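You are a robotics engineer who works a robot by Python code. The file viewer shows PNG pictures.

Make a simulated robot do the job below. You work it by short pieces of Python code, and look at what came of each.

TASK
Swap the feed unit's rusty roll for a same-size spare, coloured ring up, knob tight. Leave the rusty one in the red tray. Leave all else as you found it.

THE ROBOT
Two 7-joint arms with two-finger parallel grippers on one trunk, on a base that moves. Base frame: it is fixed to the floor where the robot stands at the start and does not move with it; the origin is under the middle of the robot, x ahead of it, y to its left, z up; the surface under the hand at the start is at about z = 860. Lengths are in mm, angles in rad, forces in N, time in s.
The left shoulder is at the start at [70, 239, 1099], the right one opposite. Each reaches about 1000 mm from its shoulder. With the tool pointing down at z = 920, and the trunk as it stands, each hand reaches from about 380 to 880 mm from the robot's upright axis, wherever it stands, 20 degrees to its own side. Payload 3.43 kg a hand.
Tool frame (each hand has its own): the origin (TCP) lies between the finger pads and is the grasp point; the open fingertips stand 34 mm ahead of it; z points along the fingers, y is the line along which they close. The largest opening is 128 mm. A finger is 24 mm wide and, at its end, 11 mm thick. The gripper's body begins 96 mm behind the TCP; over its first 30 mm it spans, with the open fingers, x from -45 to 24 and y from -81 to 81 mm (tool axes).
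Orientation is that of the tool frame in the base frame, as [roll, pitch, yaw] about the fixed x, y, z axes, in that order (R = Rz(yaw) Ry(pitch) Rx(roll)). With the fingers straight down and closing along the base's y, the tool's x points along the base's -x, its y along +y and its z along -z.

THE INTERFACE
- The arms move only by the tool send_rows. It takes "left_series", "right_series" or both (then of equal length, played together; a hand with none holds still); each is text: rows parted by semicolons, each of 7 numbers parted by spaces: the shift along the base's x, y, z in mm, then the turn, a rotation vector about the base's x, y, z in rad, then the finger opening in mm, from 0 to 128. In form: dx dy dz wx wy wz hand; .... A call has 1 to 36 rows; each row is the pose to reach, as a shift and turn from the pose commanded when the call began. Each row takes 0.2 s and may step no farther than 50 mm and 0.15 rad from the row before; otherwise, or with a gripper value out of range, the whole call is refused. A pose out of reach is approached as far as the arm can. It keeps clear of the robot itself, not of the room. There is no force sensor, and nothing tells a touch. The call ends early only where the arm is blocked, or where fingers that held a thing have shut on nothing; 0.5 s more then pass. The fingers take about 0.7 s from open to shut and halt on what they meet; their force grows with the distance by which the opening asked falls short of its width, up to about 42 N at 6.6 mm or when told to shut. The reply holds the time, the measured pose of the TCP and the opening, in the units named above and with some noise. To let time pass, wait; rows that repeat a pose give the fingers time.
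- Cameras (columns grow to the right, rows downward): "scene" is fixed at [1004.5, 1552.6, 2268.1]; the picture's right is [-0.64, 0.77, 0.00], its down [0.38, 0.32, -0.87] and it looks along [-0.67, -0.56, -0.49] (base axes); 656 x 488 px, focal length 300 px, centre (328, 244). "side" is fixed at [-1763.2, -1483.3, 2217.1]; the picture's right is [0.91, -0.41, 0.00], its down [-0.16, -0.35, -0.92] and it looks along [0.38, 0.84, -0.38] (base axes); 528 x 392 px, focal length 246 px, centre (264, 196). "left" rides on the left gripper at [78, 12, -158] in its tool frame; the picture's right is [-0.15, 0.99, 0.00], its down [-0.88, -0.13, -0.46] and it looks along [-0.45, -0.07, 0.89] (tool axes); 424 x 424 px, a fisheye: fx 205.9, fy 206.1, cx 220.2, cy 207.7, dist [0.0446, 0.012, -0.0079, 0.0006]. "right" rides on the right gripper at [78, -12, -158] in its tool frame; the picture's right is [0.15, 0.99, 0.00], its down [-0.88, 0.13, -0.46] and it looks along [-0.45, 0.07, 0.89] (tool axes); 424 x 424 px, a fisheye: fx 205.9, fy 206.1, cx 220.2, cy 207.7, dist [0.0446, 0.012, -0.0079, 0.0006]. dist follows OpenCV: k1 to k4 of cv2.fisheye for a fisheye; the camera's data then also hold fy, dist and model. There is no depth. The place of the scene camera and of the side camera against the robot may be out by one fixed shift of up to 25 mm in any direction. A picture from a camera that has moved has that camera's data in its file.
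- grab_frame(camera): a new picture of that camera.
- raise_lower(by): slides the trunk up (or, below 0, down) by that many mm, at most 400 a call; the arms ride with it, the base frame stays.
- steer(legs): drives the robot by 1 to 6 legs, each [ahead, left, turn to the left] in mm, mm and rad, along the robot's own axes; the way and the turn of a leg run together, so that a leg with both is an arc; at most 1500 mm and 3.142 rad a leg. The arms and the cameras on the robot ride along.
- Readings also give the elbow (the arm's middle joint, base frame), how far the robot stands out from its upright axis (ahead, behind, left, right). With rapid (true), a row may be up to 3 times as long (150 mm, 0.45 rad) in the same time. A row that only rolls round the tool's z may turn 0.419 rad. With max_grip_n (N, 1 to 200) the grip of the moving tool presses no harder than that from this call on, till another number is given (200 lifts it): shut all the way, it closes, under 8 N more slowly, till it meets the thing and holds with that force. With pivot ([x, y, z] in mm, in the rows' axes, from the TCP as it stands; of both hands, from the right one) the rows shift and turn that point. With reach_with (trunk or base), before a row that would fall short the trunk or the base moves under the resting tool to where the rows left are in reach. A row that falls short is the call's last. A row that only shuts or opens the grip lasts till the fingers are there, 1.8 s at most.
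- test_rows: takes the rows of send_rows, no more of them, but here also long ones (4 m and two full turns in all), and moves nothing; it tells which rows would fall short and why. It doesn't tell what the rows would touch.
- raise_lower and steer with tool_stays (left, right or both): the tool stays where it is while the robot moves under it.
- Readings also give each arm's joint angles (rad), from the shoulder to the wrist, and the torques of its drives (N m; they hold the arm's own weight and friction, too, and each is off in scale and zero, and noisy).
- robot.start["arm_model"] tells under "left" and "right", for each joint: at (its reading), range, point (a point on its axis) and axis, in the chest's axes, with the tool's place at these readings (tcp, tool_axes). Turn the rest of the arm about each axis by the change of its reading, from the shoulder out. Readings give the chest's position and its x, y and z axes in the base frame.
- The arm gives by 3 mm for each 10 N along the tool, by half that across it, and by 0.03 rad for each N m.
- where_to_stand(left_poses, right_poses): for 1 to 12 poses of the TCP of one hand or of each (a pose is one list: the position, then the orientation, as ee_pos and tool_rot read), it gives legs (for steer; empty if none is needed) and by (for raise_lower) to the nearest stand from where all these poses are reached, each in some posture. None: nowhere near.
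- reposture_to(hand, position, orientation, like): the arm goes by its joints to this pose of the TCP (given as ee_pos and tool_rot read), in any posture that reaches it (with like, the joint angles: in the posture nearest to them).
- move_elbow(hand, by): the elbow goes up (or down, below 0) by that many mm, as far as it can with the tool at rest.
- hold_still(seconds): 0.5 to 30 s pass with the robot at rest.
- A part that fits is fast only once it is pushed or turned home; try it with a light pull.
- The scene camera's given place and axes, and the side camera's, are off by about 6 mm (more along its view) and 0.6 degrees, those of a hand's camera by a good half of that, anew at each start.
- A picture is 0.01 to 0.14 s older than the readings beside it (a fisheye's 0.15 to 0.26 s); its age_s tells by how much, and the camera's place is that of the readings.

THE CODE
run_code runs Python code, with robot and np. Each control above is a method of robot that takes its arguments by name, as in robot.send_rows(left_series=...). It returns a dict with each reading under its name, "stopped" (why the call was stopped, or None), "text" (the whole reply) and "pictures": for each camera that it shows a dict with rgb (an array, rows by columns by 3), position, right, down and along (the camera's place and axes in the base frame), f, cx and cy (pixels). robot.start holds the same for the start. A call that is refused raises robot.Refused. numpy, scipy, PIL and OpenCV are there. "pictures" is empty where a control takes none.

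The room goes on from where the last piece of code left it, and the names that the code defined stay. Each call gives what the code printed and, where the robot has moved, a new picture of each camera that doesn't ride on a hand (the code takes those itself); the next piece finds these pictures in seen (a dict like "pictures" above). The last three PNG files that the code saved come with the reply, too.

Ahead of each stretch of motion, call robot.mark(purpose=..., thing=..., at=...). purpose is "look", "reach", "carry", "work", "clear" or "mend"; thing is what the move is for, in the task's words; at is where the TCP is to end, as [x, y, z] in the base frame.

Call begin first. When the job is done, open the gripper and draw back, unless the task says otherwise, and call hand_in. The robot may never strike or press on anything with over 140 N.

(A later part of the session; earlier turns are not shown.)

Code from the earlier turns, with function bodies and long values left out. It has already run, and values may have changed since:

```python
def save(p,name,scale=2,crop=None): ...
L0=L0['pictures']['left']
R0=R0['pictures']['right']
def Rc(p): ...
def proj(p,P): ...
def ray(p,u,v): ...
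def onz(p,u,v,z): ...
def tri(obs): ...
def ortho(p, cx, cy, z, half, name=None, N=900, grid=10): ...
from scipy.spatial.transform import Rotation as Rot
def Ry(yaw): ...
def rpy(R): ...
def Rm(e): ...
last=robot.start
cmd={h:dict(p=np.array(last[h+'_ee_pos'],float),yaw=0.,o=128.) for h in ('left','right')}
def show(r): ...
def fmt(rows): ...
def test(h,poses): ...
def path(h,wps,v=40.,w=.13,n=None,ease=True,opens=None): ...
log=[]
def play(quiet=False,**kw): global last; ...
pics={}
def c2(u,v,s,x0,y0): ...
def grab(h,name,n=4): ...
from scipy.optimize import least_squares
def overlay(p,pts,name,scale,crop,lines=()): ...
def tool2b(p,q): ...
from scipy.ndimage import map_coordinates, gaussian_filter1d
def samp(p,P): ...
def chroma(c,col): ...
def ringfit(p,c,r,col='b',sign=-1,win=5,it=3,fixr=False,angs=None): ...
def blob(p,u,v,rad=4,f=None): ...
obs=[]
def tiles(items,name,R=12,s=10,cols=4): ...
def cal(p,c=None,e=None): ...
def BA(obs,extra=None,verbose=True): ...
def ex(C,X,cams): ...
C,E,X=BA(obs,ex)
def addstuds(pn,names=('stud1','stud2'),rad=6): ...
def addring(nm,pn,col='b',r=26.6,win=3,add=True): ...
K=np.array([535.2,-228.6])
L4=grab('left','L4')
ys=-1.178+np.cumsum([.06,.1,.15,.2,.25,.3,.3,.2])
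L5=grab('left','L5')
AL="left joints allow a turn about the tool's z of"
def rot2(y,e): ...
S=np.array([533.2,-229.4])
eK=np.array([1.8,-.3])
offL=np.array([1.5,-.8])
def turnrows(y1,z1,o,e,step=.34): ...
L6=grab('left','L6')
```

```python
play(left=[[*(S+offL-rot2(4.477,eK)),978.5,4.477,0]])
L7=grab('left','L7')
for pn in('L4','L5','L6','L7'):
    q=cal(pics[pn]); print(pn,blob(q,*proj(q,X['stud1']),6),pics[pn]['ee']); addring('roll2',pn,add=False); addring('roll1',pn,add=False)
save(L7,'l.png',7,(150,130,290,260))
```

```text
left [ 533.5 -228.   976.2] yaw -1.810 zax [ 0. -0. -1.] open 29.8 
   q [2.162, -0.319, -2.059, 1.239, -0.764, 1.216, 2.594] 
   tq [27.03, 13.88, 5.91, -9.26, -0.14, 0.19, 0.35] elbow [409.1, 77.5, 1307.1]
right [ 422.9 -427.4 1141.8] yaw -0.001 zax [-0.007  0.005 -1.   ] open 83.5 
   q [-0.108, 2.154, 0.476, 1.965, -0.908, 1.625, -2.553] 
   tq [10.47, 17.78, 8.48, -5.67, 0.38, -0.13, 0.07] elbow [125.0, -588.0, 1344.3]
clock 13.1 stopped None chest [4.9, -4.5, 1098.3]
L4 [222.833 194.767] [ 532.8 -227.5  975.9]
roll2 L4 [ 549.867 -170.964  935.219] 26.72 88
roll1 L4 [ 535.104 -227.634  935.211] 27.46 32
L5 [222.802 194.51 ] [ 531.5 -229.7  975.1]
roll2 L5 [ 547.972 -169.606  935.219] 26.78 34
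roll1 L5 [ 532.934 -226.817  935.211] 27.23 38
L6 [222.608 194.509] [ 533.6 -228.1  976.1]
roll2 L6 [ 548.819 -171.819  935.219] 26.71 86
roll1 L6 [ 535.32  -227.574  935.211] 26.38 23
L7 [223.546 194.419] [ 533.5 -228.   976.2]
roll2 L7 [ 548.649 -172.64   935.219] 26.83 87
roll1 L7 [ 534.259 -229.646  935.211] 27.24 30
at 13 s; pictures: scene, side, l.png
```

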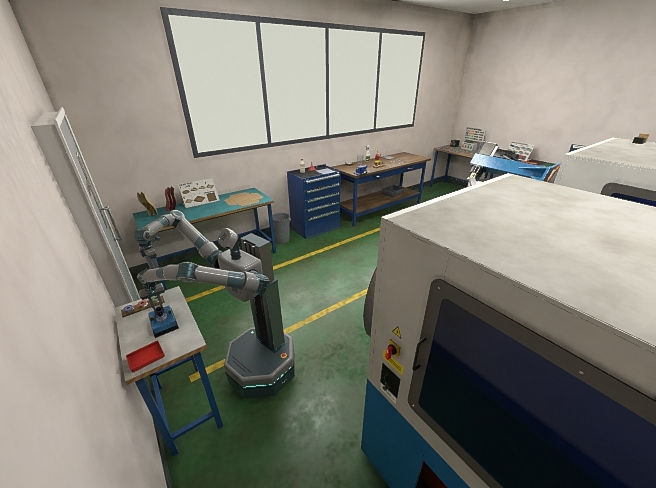

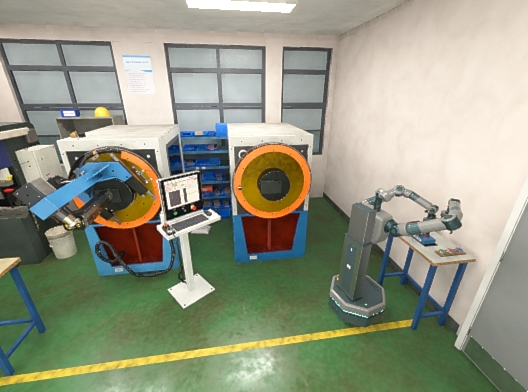

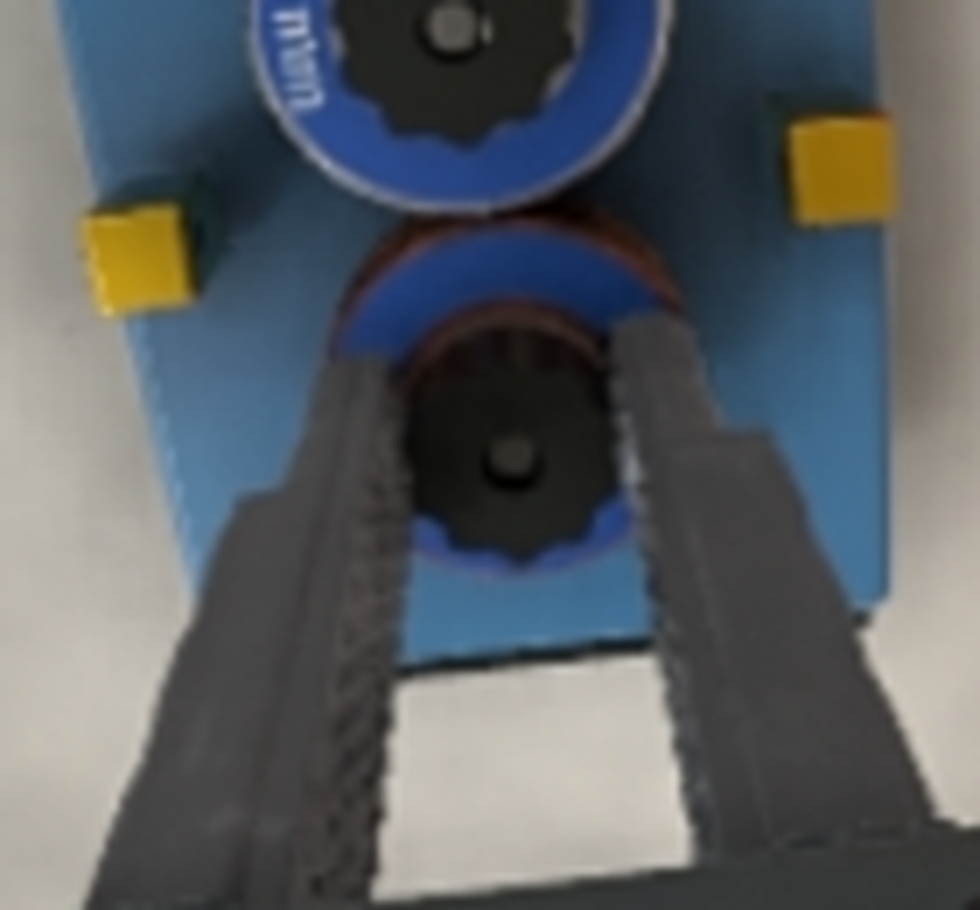

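```python
S=np.array([533.0,-229.3]); e0=np.zeros(2)
def st(tag=''):
    r=last;R=Rm(r['left_tool_rot']);print(tag,'cmd',cmd['left']['p'],'%.3f'%cmd['left']['yaw'],'| at',r['left_ee_pos'],'yaw %.3f'%np.arctan2(-R[0,1],R[1,1]),R[:2,2],'open',r['left_opening'],'tq',r['left_joint torques'],'q2,q7',r['left_joint angles'][1],r['left_joint angles'][6])
def grip(h,o,**k): return play(quiet=True,**{h:[[*cmd[h]['p'],cmd[h]['yaw'],o]]},**k)
robot.mark(purpose='work',thing="rusty roll's knob",at=[534,-229.5,977])
play(left=[[*cmd['left']['p'][:2],975.5,4.477,40]],quiet=True); st('opened')
if last['left_opening']>36:
    play(left=turnrows(-1.178,974.5,40,e0,.4),quiet=True); st('back'); print(last[AL])
    L8=grab('left','L8'); addstuds('L8'); addring('roll2','L8')
    save(L8,'l.png',7,(150,130,290,260))
```

```text
opened cmd [ 535.412 -228.52   975.5  ] 4.477 | at [534.2, -228.0, 977.8] yaw -1.809 [-0.003 -0.   ] open 40.0 tq [21.22, 11.04, 3.74, -6.14, -0.06, 0.21, 0.3] q2,q7 -0.323 2.588
back cmd [ 534.5 -230.1  974.5] -1.178 | at [533.4, -229.8, 976.6] yaw -1.180 [-0.006  0.003] open 40.0 tq [23.08, 4.0, 6.33, -1.63, -0.05, 0.33, 0.24] q2,q7 -0.246 -2.836
[0.175, -6.109]
stud1 L8 [ 534.556 -228.375  952.443]
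stud2 L8 [ 550.706 -171.607  952.45 ]
roll2 L8 [ 550.559 -171.704  935.219] 26.84 89
at 18 s; pictures: scene, side, l.png
```

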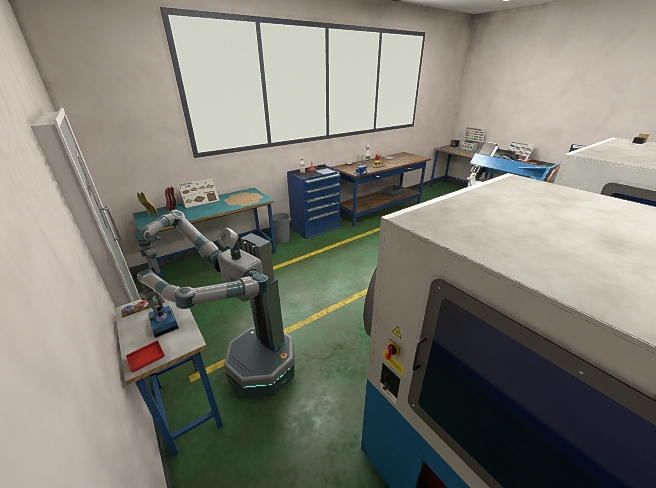

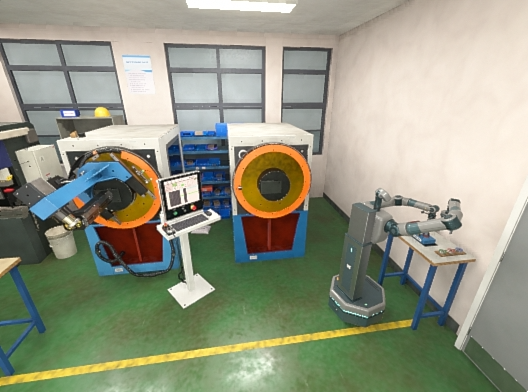

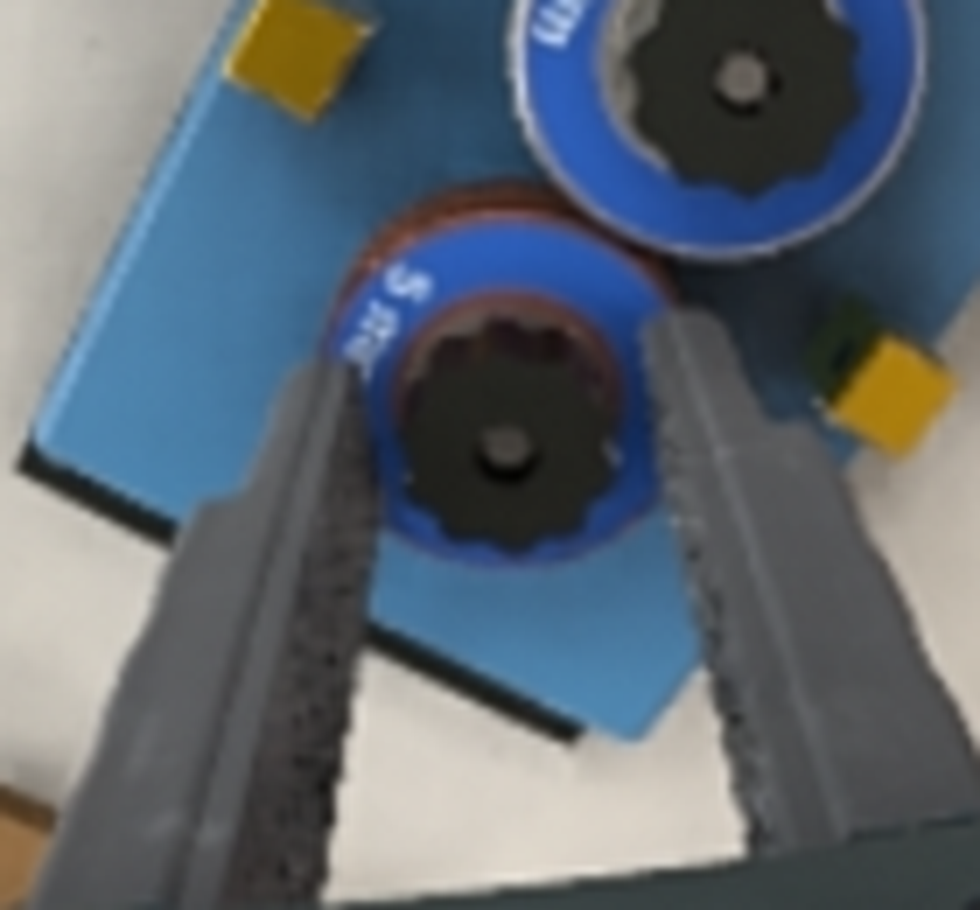

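```python
grip('left',0); st('grip'); L9=grab('left','L9',1)
play(left=turnrows(2.0,977.0,0,e0),quiet=True); st('half'); L10=grab('left','L10',2)
if last['left_ee_pos'][2]<978.6:
    play(left=turnrows(4.477,979,0,e0),quiet=True); st('end'); L11=grab('left','L11',2)
    save(L11,'l2.png',7,(150,130,290,260))
save(L10,'l.png',7,(150,130,290,260))
```

```text
grip cmd [ 534.5 -230.1  974.5] -1.178 | at [533.0, -229.9, 976.6] yaw -1.182 [-0.006  0.001] open 29.7 tq [22.53, 5.7, 6.02, -1.63, -0.04, 0.65, 0.31] q2,q7 -0.243 -2.834
half cmd [ 534.5 -230.1  977. ] 2.000 | at [532.6, -229.0, 976.5] yaw 2.001 [0.005 0.001] open 29.7 tq [26.0, 7.49, 8.21, -5.29, -0.18, -0.28, 0.34] q2,q7 -0.248 0.3
end cmd [ 534.5 -230.1  979. ] 4.477 | at [532.8, -229.0, 977.0] yaw -1.807 [-0.005  0.001] open 29.7 tq [25.75, 11.82, 6.7, -8.81, 0.21, -0.17, 0.34] q2,q7 -0.319 2.606
at 23 s; pictures: scene, side, l2.png, l.png
```

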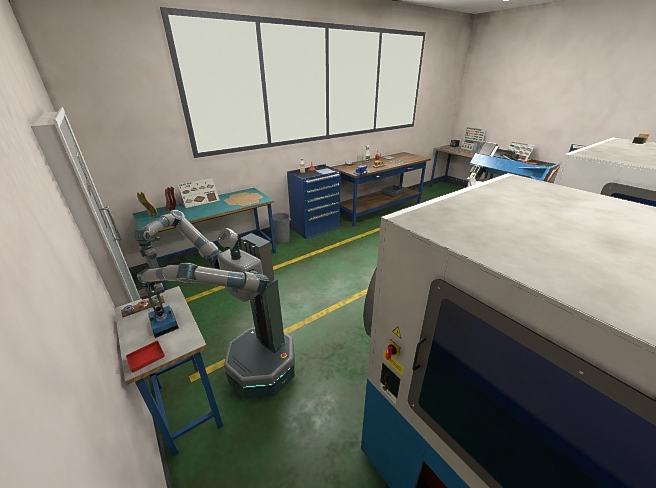

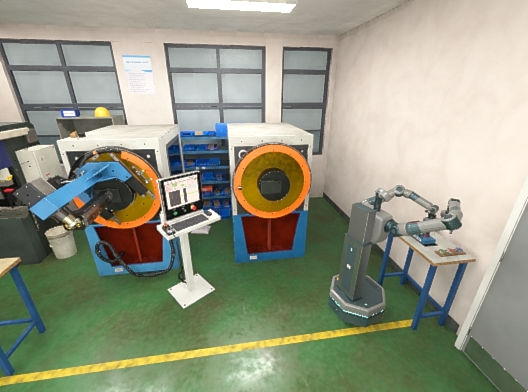

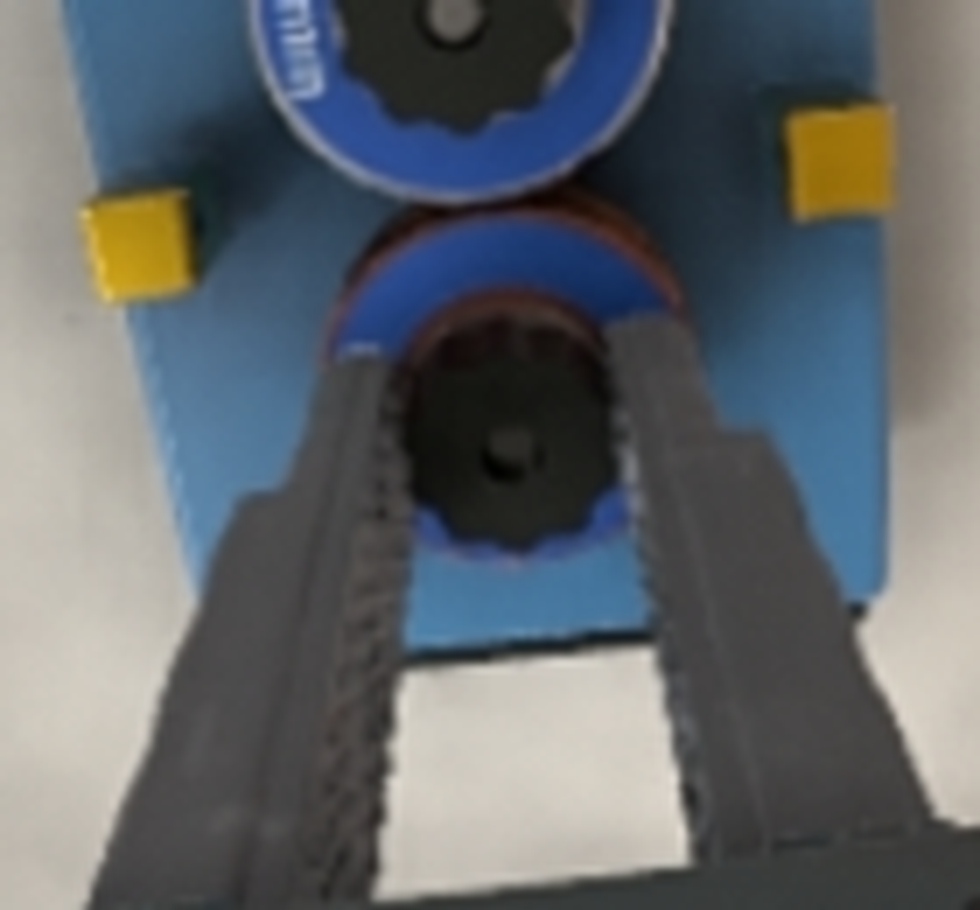

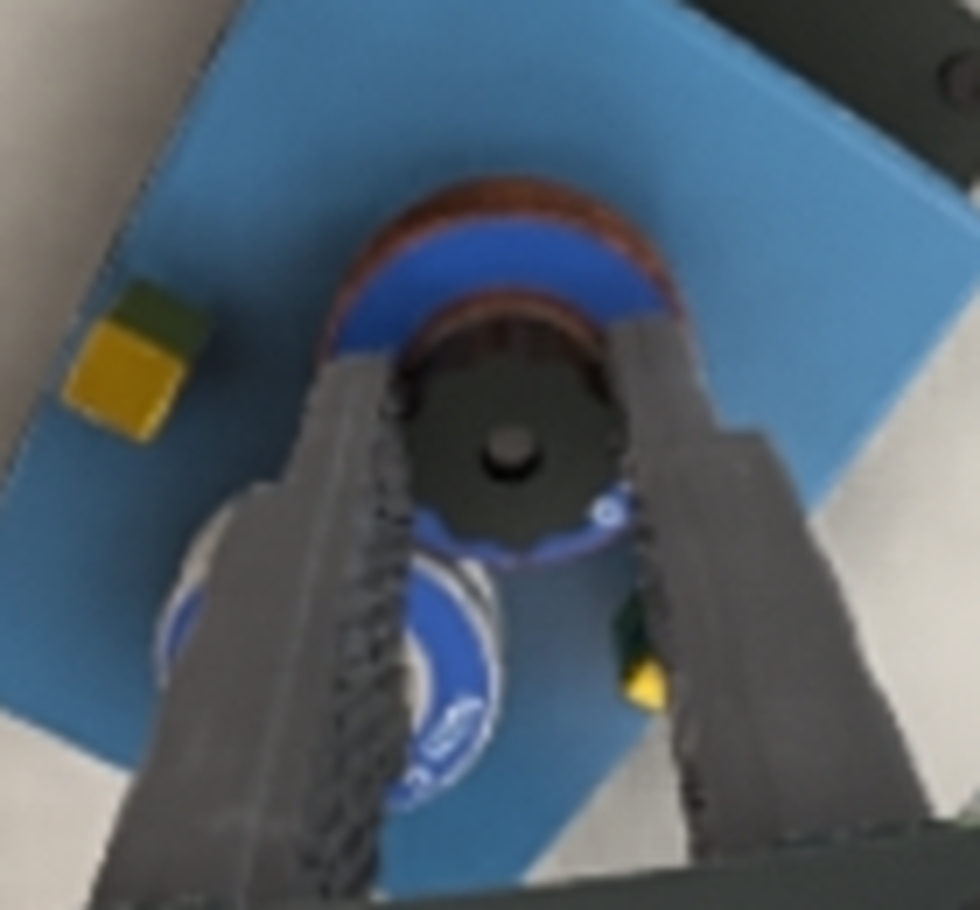

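```python
def unscrew(zg,tag):
    play(left=[[*cmd['left']['p'][:2],zg+.5,4.477,40]],quiet=True)
    assert last['left_opening']>36
    play(left=turnrows(-1.178,zg,40,e0,.4),quiet=True); st('back'); grab('left',tag+'o',2)
    grip('left',0); st('grip')
    play(left=turnrows(4.477,zg+4.5,0,e0),quiet=True); st('end'); p=grab('left',tag,2)
    save(pics[tag+'o'],'l.png',7,(150,130,290,260));save(p,'l2.png',7,(150,130,290,260))
    return last['left_ee_pos'][2]>cmd['left']['p'][2]+.3
robot.mark(purpose='work',thing="rusty roll's knob",at=[534,-229.5,980])
print(unscrew(975.3,'L12'))
```

```text
back cmd [ 534.5 -230.1  975.3] -1.178 | at [532.1, -228.4, 975.4] yaw -1.178 [-0.005  0.002] open 40.0 tq [22.57, 4.02, 6.41, -1.73, -0.13, 0.2, 0.24] q2,q7 -0.243 -2.831
grip cmd [ 534.5 -230.1  975.3] -1.178 | at [532.2, -228.4, 975.1] yaw -1.178 [-0.005  0.002] open 29.9 tq [23.19, 5.12, 6.32, -1.16, 0.12, 0.47, 0.33] q2,q7 -0.243 -2.831
end cmd [ 534.5 -230.1  979.8] 4.477 | at [532.3, -228.7, 977.8] yaw -1.807 [-0.003  0.006] open 29.9 tq [25.54, 10.96, 7.08, -8.45, 0.53, -0.44, 0.36] q2,q7 -0.316 2.616
False
at 33 s; pictures: scene, side, l.png, l2.png
```

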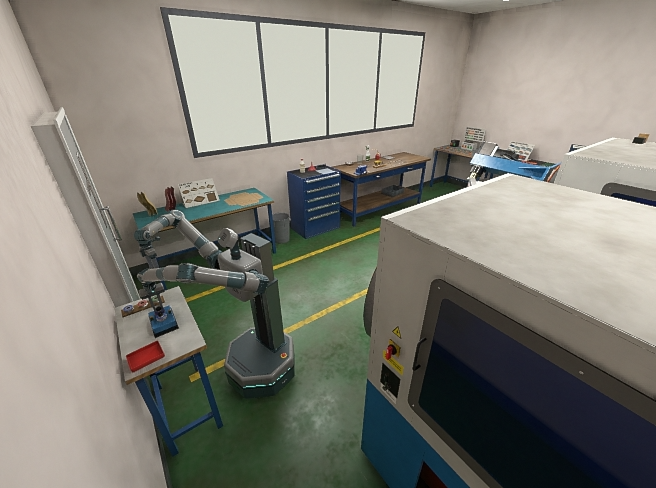

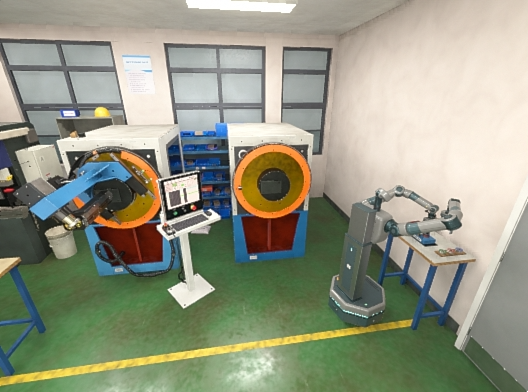

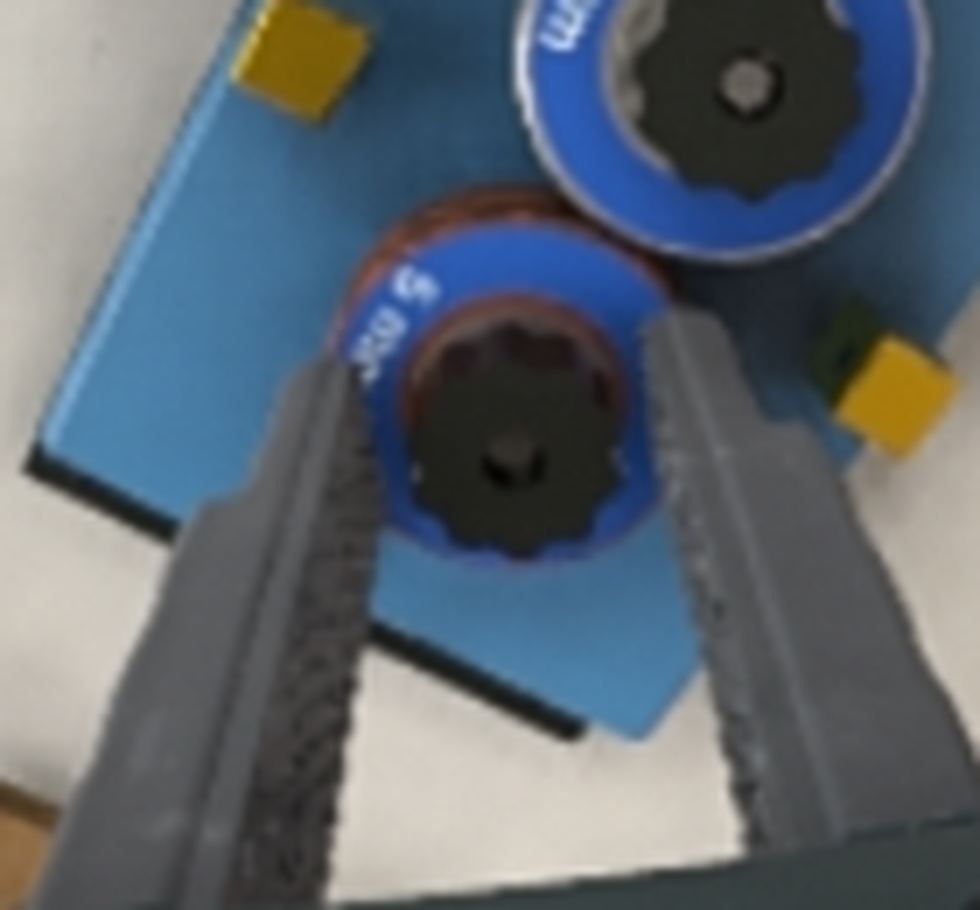

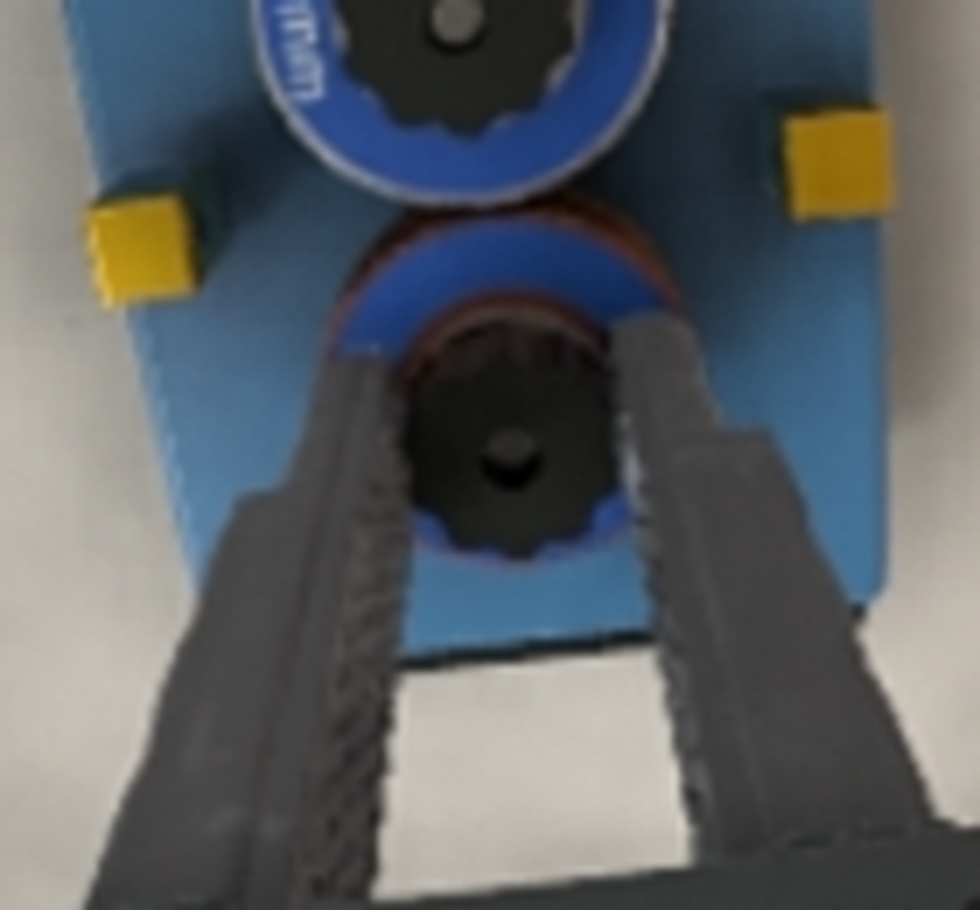

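```python
play(left=[[*cmd['left']['p'][:2],983,4.477,0]],quiet=True); st('pull'); p=grab('left','L13',2); save(p,'l2.png',7,(150,130,290,260))
```

```text
pull cmd [ 534.5 -230.1  983. ] 4.477 | at [532.3, -228.7, 977.8] yaw -1.806 [-0.003  0.006] open 29.9 tq [26.9, 12.35, 8.21, -8.9, 0.57, -0.26, 0.34] q2,q7 -0.316 2.618
at 33 s; pictures: scene, side, l2.png
```

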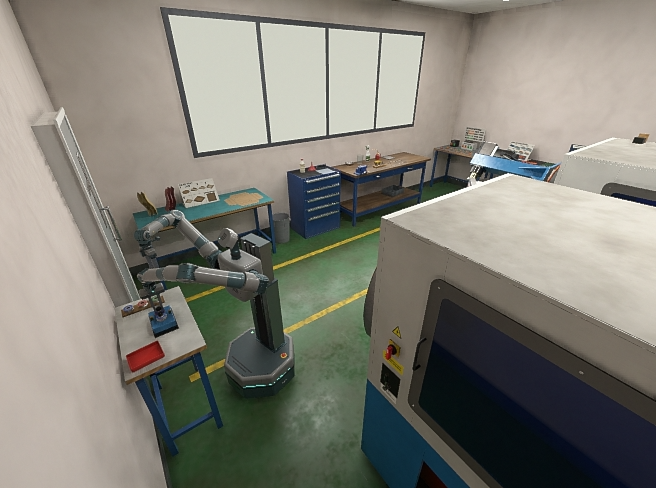

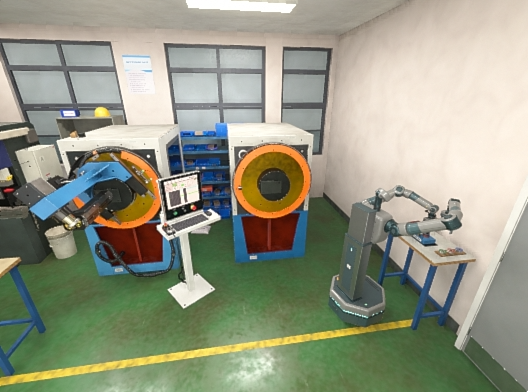

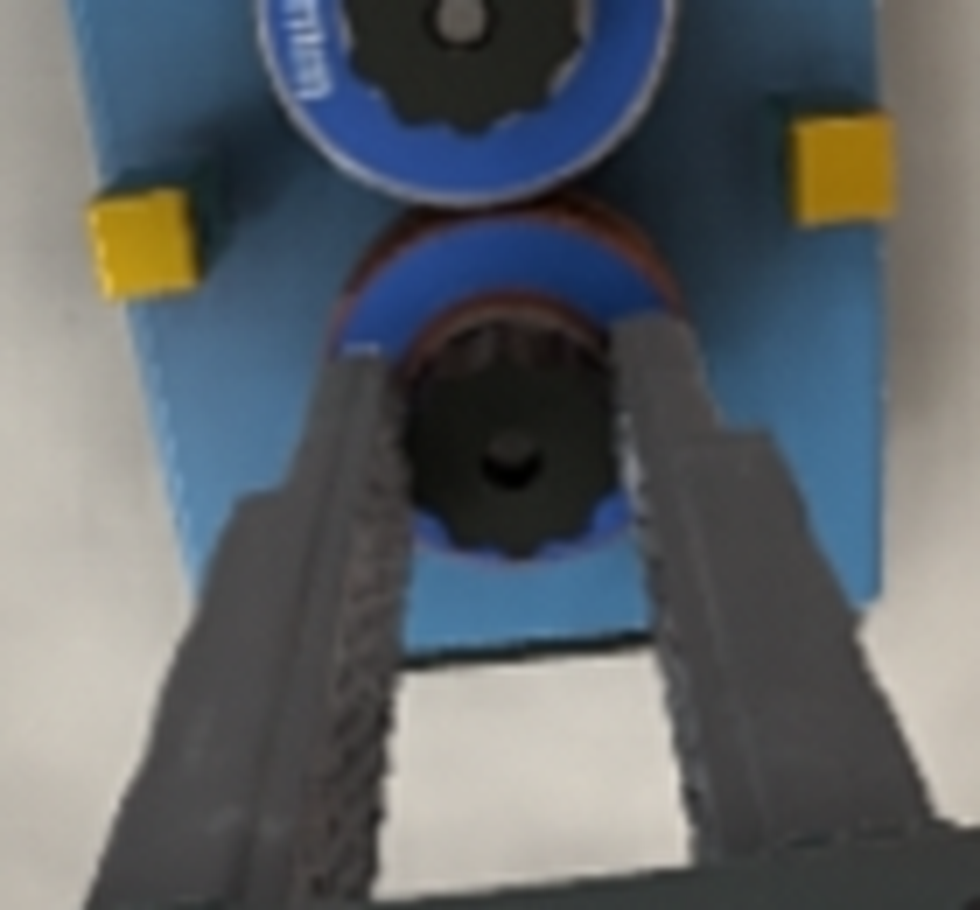

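```python
def wait(t=.5):
    global last
    last=robot.hold_still(seconds=t); return last
print([r['clock'] for r in log[-3:]])
wait(); st('pull'); print(last['clock'])
```

```text
[28.8, 33.0, 33.3]
pull cmd [ 534.5 -230.1  983. ] 4.477 | at [532.3, -228.7, 977.8] yaw -1.806 [-0.003  0.006] open 29.9 tq [26.91, 12.55, 8.31, -9.31, 0.55, -0.23, 0.31] q2,q7 -0.316 2.618
33.8
at 34 s; pictures: scene, side
```

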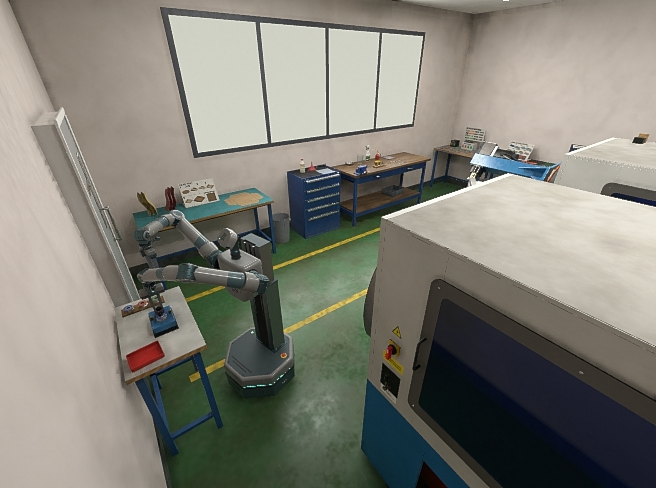

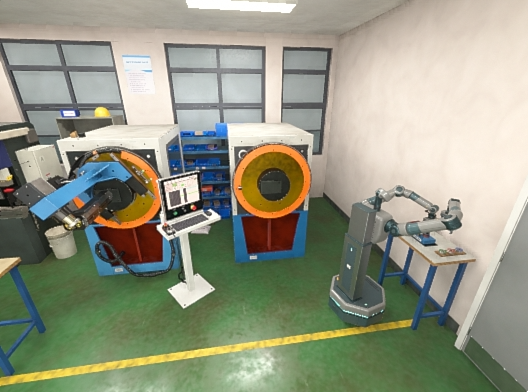

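```python
S=np.array([532.7,-229.1]); offL=np.array([1.8,-1.0])
def unscrew(zg,tag,rise=5.5):
    play(left=[[*cmd['left']['p'][:2],zg+1,4.477,40]],quiet=True); st('opened')
    assert last['left_opening']>36
    dz=cmd['left']['p'][2]-last['left_ee_pos'][2]
    play(left=turnrows(-1.178,zg+dz,40,e0,.4),quiet=True); st('back'); grab('left',tag+'o',2)
    grip('left',0); st('grip')
    play(left=turnrows(4.477,zg+dz+rise,0,e0),quiet=True); st('end'); p=grab('left',tag,2)
    save(pics[tag+'o'],'l.png',7,(150,130,290,260));save(p,'l2.png',7,(150,130,290,260))
robot.mark(purpose='work',thing="rusty roll's knob",at=[533,-229,982])
unscrew(977.3,'L14')
```

```text
opened cmd [ 534.5 -230.1  978.3] 4.477 | at [532.7, -229.7, 979.3] yaw -1.804 [0.003 0.002] open 39.9 tq [21.05, 10.39, 4.09, -6.08, -0.09, 0.25, 0.22] q2,q7 -0.314 2.621
back cmd [ 534.5 -230.1  976.3] -1.178 | at [532.4, -229.4, 976.8] yaw -1.177 [-0.006 -0.001] open 39.9 tq [22.86, 5.04, 6.61, -1.07, -0.06, 0.29, 0.26] q2,q7 -0.244 -2.827
grip cmd [ 534.5 -230.1  976.3] -1.178 | at [533.4, -228.7, 977.8] yaw -1.177 [-0.004  0.001] open 30.0 tq [23.17, 3.13, 6.53, -1.46, 0.32, 0.01, 0.23] q2,q7 -0.244 -2.829
end cmd [ 534.5 -230.1  981.8] 4.477 | at [533.3, -228.1, 979.0] yaw -1.801 [-0.004 -0.   ] open 30.3 tq [27.36, 11.91, 8.01, -8.46, 0.72, -0.14, 0.34] q2,q7 -0.307 2.63
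at 43 s; pictures: scene, side, l.png, l2.png
```

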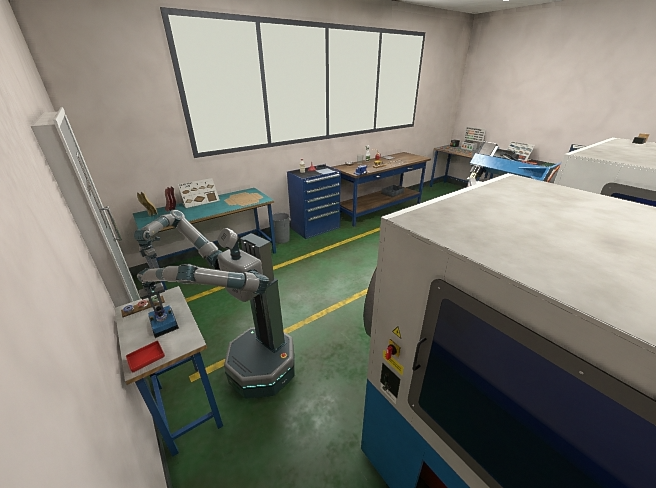

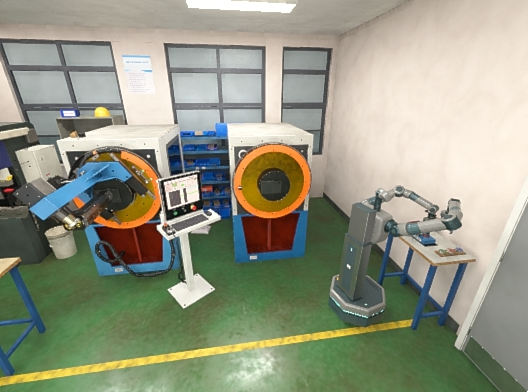

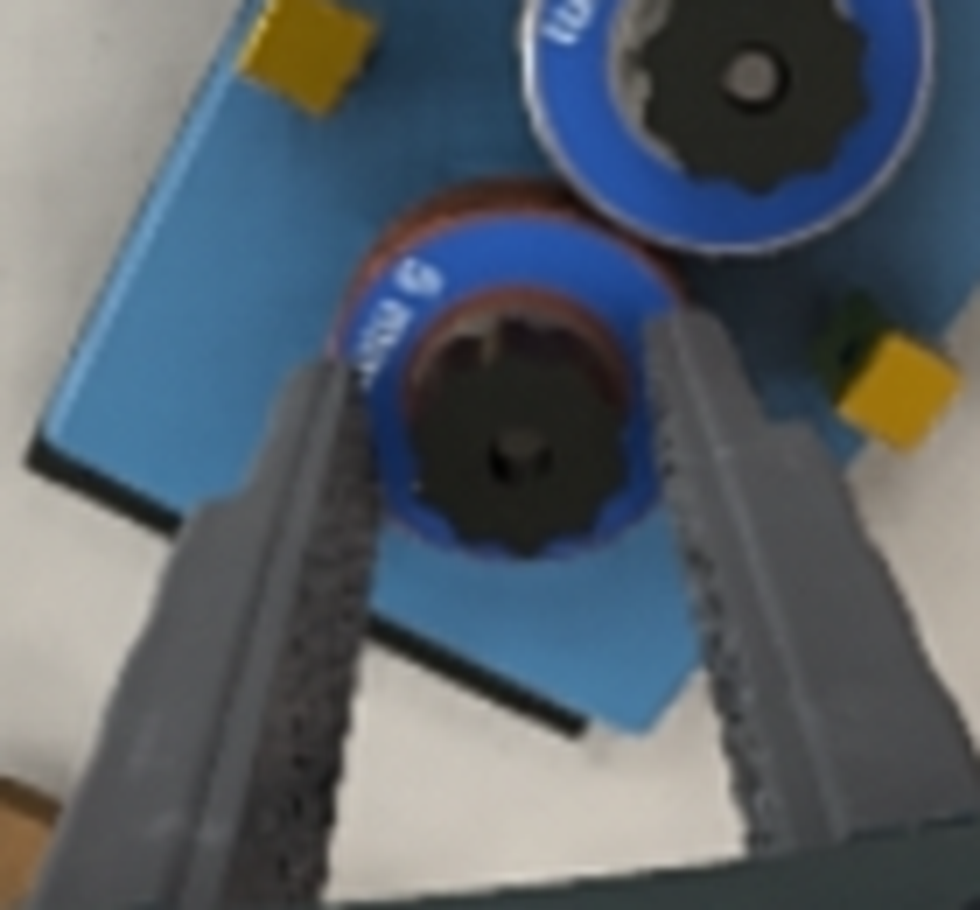

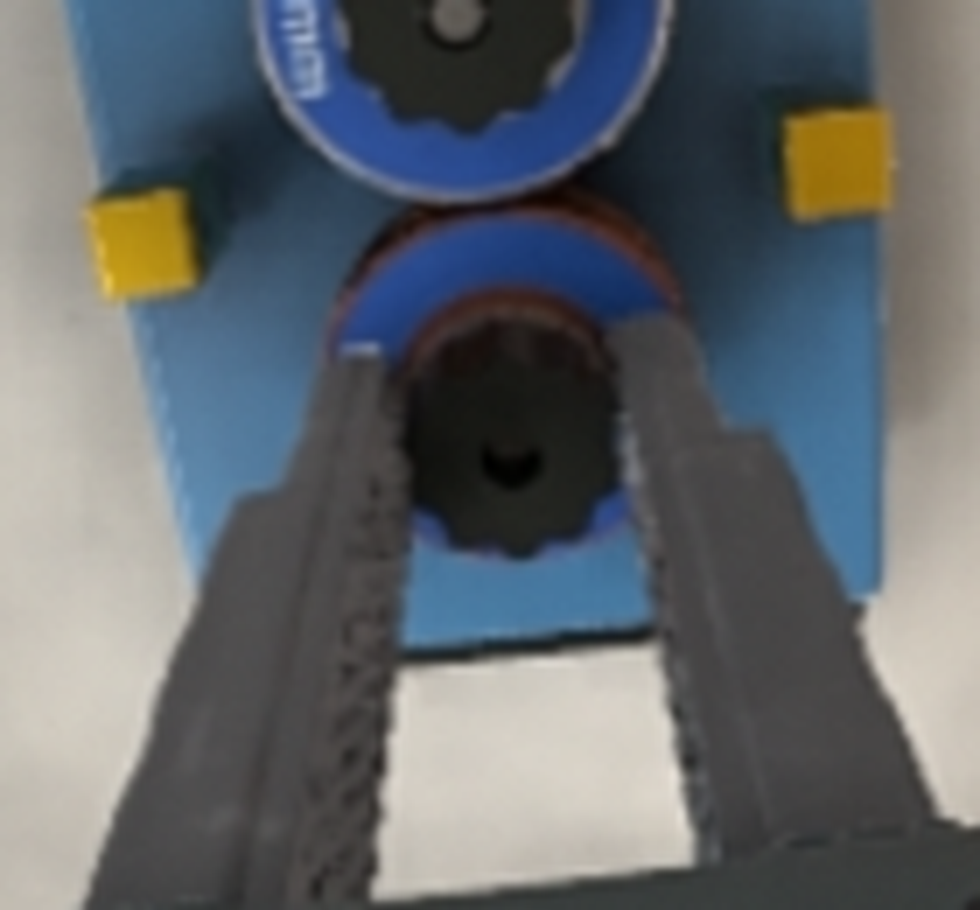

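```python
def knobh(pn,showit=False):
    q=cal(pics[pn]); yaw=pics[pn]['cmd']['yaw']
    c2_,r,n=ringfit(q,X['roll2'],26.75,'b',win=3,fixr=True)
    c1=c2_+np.array([-15.6,-56.8,0])
    # far outline of the knob, seen against blue: fit a star at height z
    a=yaw+np.radians(np.linspace(-55,45,101)); U=np.stack([np.cos(a),np.sin(a),0*a],1); rr=np.linspace(9,24,151)
    c=np.array([c1[0],c1[1],957.]); v=samp(q,c+U[:,None]*rr[None,:,None]).max(-1)
    g=gaussian_filter1d(np.minimum(v,95),4,axis=1,order=1); E=c+U*rr[g.argmax(1)][:,None]
    o=np.array(q['position'])
    def res(x):
        P=o+(E-o)*(x[0]-o[2])/(957-o[2]); d=P[:,:2]-c1[:2]; th=np.arctan2(d[:,1],d[:,0])
        return np.hypot(*d.T)-(14.9+x[1]*np.cos(10*th)+x[2]*np.sin(10*th))
    s=least_squares(res,[957,0,0],loss='soft_l1',f_scale=.3)
    return round(s.x[0],2),round(np.degrees(np.arctan2(s.x[2],s.x[1]))/10,1),c1.round(1)
grab('left','L14b')
for pn in('L3','L4','L8','L9','L12o','L14o','L7','L11','L13','L14','L14b'): print(pn,knobh(pn))
```

```text
L3 (np.float64(953.57), np.float64(5.0), array([ 534.1, -227.5,  935.2]))
L4 (np.float64(953.47), np.float64(4.9), array([ 534.3, -227.8,  935.2]))
L8 (np.float64(954.43), np.float64(0.1), array([ 535. , -228.5,  935.2]))
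L9 (np.float64(954.78), np.float64(4.3), array([ 533. , -229.3,  935.2]))
L12o (np.float64(955.8), np.float64(1.5), array([ 534.4, -229.4,  935.2]))
L14o (np.float64(957.79), np.float64(0.4), array([ 535.4, -229.5,  935.2]))
L7 (np.float64(954.67), np.float64(7.3), array([ 533.1, -229.4,  935.2]))
L11 (np.float64(954.98), np.float64(6.9), array([ 533.1, -229.4,  935.2]))
L13 (np.float64(956.73), np.float64(4.1), array([ 534.6, -229.7,  935.2]))
L14 (np.float64(957.62), np.float64(8.0), array([ 533.7, -228.6,  935.2]))
L14b (np.float64(957.6), np.float64(8.0), array([ 533.7, -228.6,  935.2]))
at 43 s; pictures: none, as the robot has not moved
```

```python
nstroke=4
def more(k):
    global nstroke
    for i in range(k):
        zg=977.3+1.12*(nstroke-3); nstroke+=1; tag='U%d'%nstroke
        robot.mark(purpose='work',thing="rusty roll's knob",at=[533,-229,round(zg+2)])
        unscrew(zg,tag); print(nstroke,knobh(tag+'o'),knobh(tag))
        if last['left_ee_pos'][2]>cmd['left']['p'][2]-1.2 or last['stopped']: print('maybe free'); break
more(2)
```

```text
opened cmd [ 534.5  -230.1   979.42] 4.477 | at [532.4, -229.2, 980.2] yaw -1.803 [-0.002 -0.001] open 40.2 tq [21.1, 10.84, 4.09, -5.71, -0.09, 0.27, 0.25] q2,q7 -0.307 2.627
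back cmd [ 534.5  -230.1   977.64] -1.178 | at [531.8, -228.1, 978.0] yaw -1.176 [-0.001  0.006] open 40.2 tq [23.05, 4.13, 6.44, -1.38, -0.12, 0.3, 0.27] q2,q7 -0.246 -2.826
grip cmd [ 534.5  -230.1   977.64] -1.178 | at [532.1, -227.9, 977.9] yaw -1.178 [0.004 0.002] open 30.4 tq [22.66, 3.78, 6.65, -1.81, -0.06, 0.08, 0.27] q2,q7 -0.244 -2.826
end cmd [ 534.5  -230.1   983.14] 4.477 | at [532.2, -228.5, 985.5] yaw -1.804 [0.001 0.003] open 30.4 tq [21.95, 9.09, 5.28, -5.88, 0.59, 0.01, 0.31] q2,q7 -0.305 2.637
5 (np.float64(957.81), np.float64(2.5), array([ 532.9, -229. ,  935.2])) (np.float64(963.27), np.float64(6.2), array([ 534.1, -228.6,  935.2]))
maybe free
at 53 s; pictures: scene, side, l.png, l2.png
```

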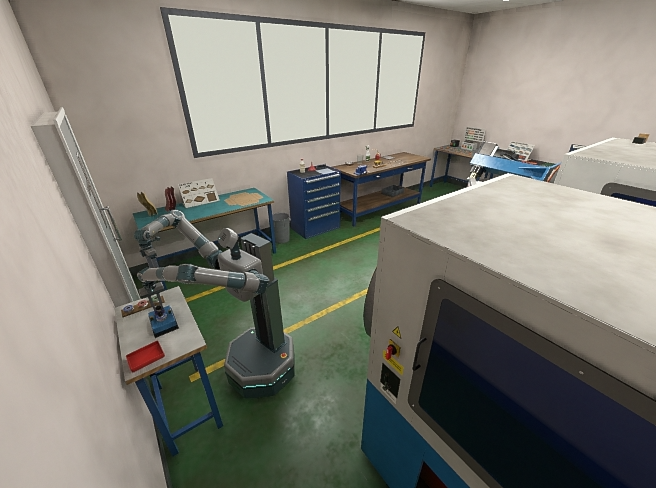

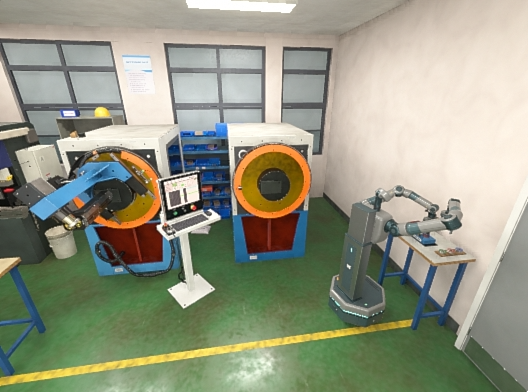

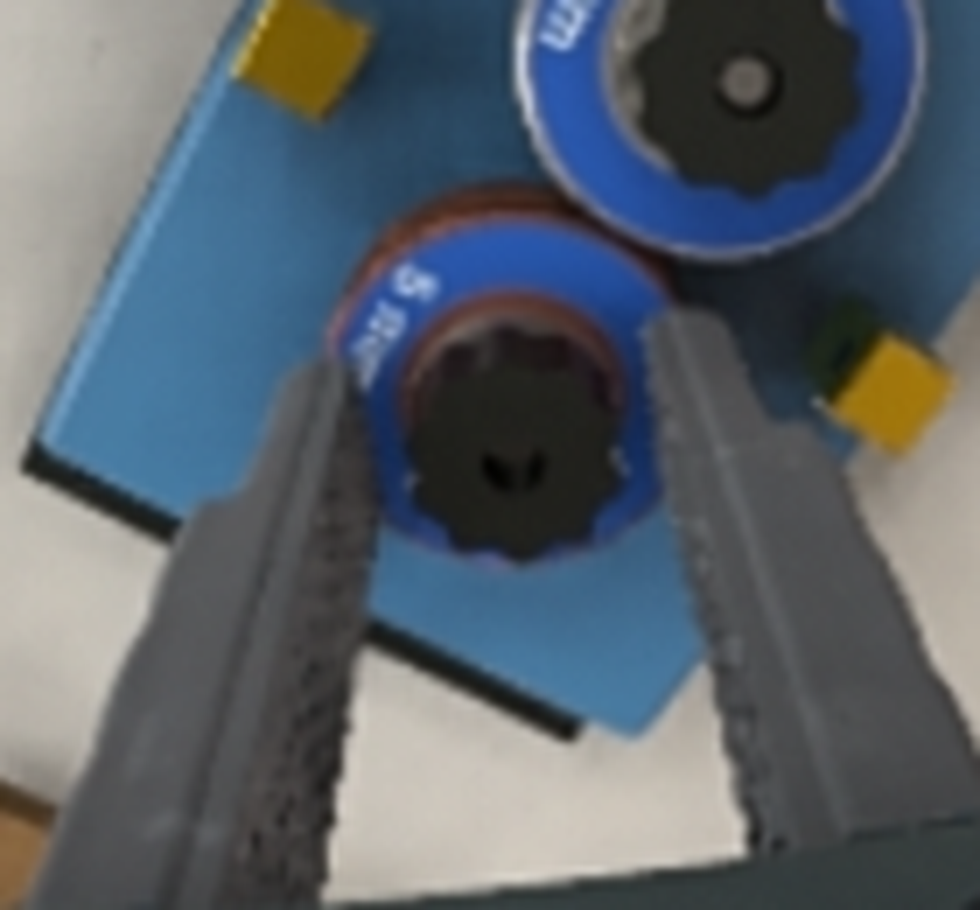

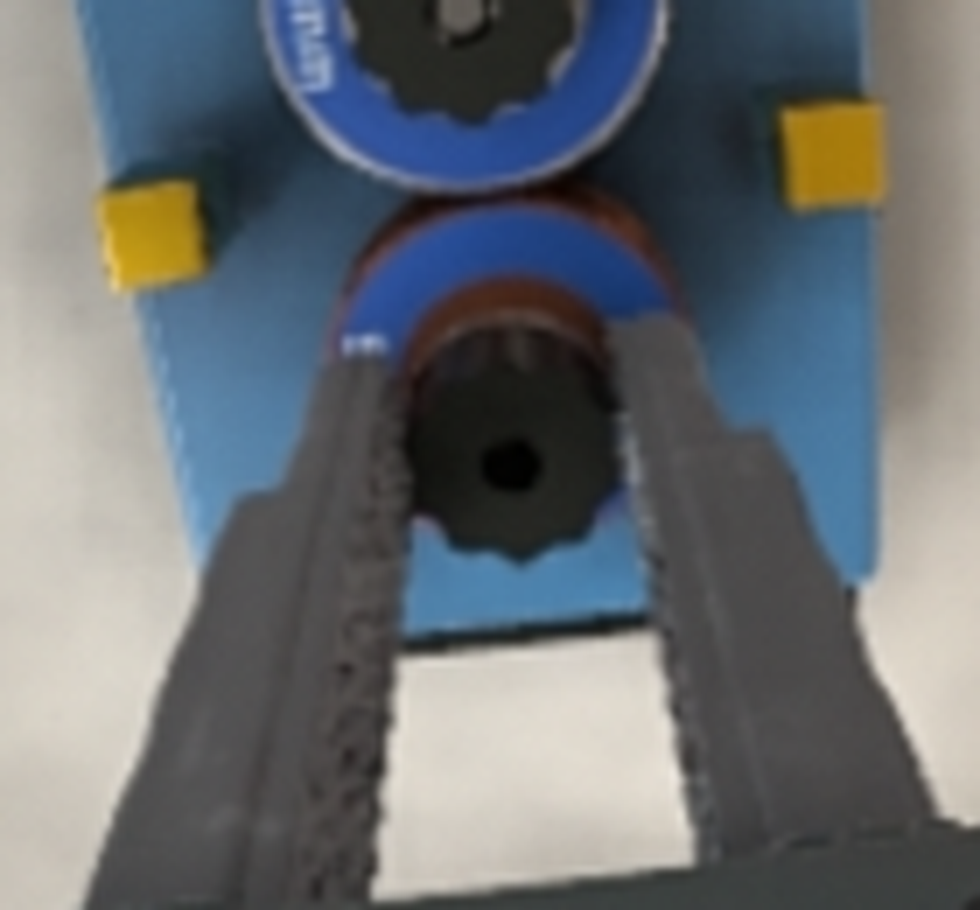

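```python
grab('left','Kref'); print(knobh('Kref')); Kcmd=dict(cmd['left']); Kq=list(last['left_joint angles'])
AM=robot.start['arm_model']
def fk(h,q):
    m=AM[h]; R=np.eye(3); t=np.zeros(3); pts=[]
    for i in range(7):
        p=np.array(m['point'][i]); a=np.array(m['axis'][i]); a=a/np.linalg.norm(a); pts.append(R@p+t)
        Ri=Rot.from_rotvec(a*(q[i]-m['at'][i])).as_matrix(); t=t+R@(p-Ri@p); R=R@Ri
    Cx=np.array(last['chest axes']).T; c=np.array(last['chest position'])
    return Cx@(R@np.array(m['tcp'])+t)+c, Cx@R@np.array(m['tool_axes']).T, np.array([Cx@p+c for p in pts])
def ik(h,P,R,q0,wq=.3):
    rg=np.array(AM[h]['range']); q0=np.clip(q0,rg[:,0]+.02,rg[:,1]-.02)
    def f(q):
        p,r,_=fk(h,q); return np.r_[p-P,200*Rot.from_matrix(r@R.T).as_rotvec(),wq*(q-q0)]
    s=least_squares(f,q0,bounds=(rg[:,0],rg[:,1])); return s.x,np.linalg.norm(s.fun[:6])
qR=np.array(last['right_joint angles']); print(fk('right',qR)[0],last['right_ee_pos'])
rng=np.random.default_rng(0); rg=np.array(AM['right']['range'])
sol=[]
for i in range(40):
    q,e=ik('right',np.array([533,-229,1060.]),Ry(-1.84),rng.uniform(rg[:,0],rg[:,1]))
    if e<1: sol.append(q)
for q in sorted(sol,key=lambda q:q[0]): print(q,fk('right',q)[2][3].round())
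ortho(cal(L5),640,-482,890,45,'o.png');ortho(cal(R0),640,-482,890,45,'o2.png');ortho(cal(L0),720,10,890,150,'o3.png',grid=20)
```

```text
(np.float64(963.56), np.float64(6.2), array([ 534.1, -228.6,  935.2]))
[ 417.912 -425.496 1143.782] [422.9, -426.7, 1141.3]
[-1.152  2.363  1.545  1.902  1.942 -1.725  2.989] [ 370. -518. 1233.]
[-0.893  2.404  1.179  1.903 -1.083  1.508 -0.252] [ 340. -507. 1302.]
[-0.887  2.405  1.171  1.903 -1.079  1.503 -0.254] [ 340. -506. 1303.]
[-0.786  2.445  1.021  1.903 -1.019  1.411 -0.308] [ 327. -495. 1333.]
[-0.684  2.503  0.862  1.902  2.2   -1.309  2.764] [ 313. -476. 1365.]
[-0.65   2.528  0.806  1.902  2.231 -1.272  2.735] [ 308. -468. 1376.]
[-0.606  2.566  0.731  1.902  2.278 -1.222  2.691] [ 301. -456. 1391.]
[ 1.668  0.73  -1.144  1.902 -1.324  2.007 -0.059] [ 406. -504. 1147.]
[ 1.668  0.73  -1.144  1.902 -1.324  2.007 -0.059] [ 406. -504. 1147.]
[ 1.843  0.77  -1.393  1.902 -1.257  1.847 -0.108] [ 386. -516. 1194.]
[ 1.901  0.776 -1.474  1.902 -1.235  1.798 -0.125] [ 379. -518. 1210.]
[ 1.948  0.778 -1.539  1.902  1.925 -1.759  3.002] [ 374. -518. 1222.]
[ 1.948  0.778 -1.539  1.902  1.925 -1.759  3.002] [ 374. -518. 1222.]
[ 1.948  0.778 -1.539  1.902  1.926 -1.759  3.002] [ 374. -518. 1222.]
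[ 1.948  0.778 -1.539  1.902  1.926 -1.759  3.002] [ 374. -518. 1222.]
[ 2.02   0.777 -1.64   1.902 -1.188  1.7   -0.163] [ 366. -518. 1241.]
[ 2.199  0.751 -1.892  1.902 -1.108  1.551 -0.23 ] [ 346. -511. 1288.]
[ 2.529  0.582 -2.399  1.902  2.271 -1.229  2.698] [ 302. -458. 1389.]
[ 2.618  0.483 -2.566  1.902 -0.747  1.117 -0.559] [ 287. -424. 1422.]
at 53 s; pictures: o.png, o2.png, o3.png
```

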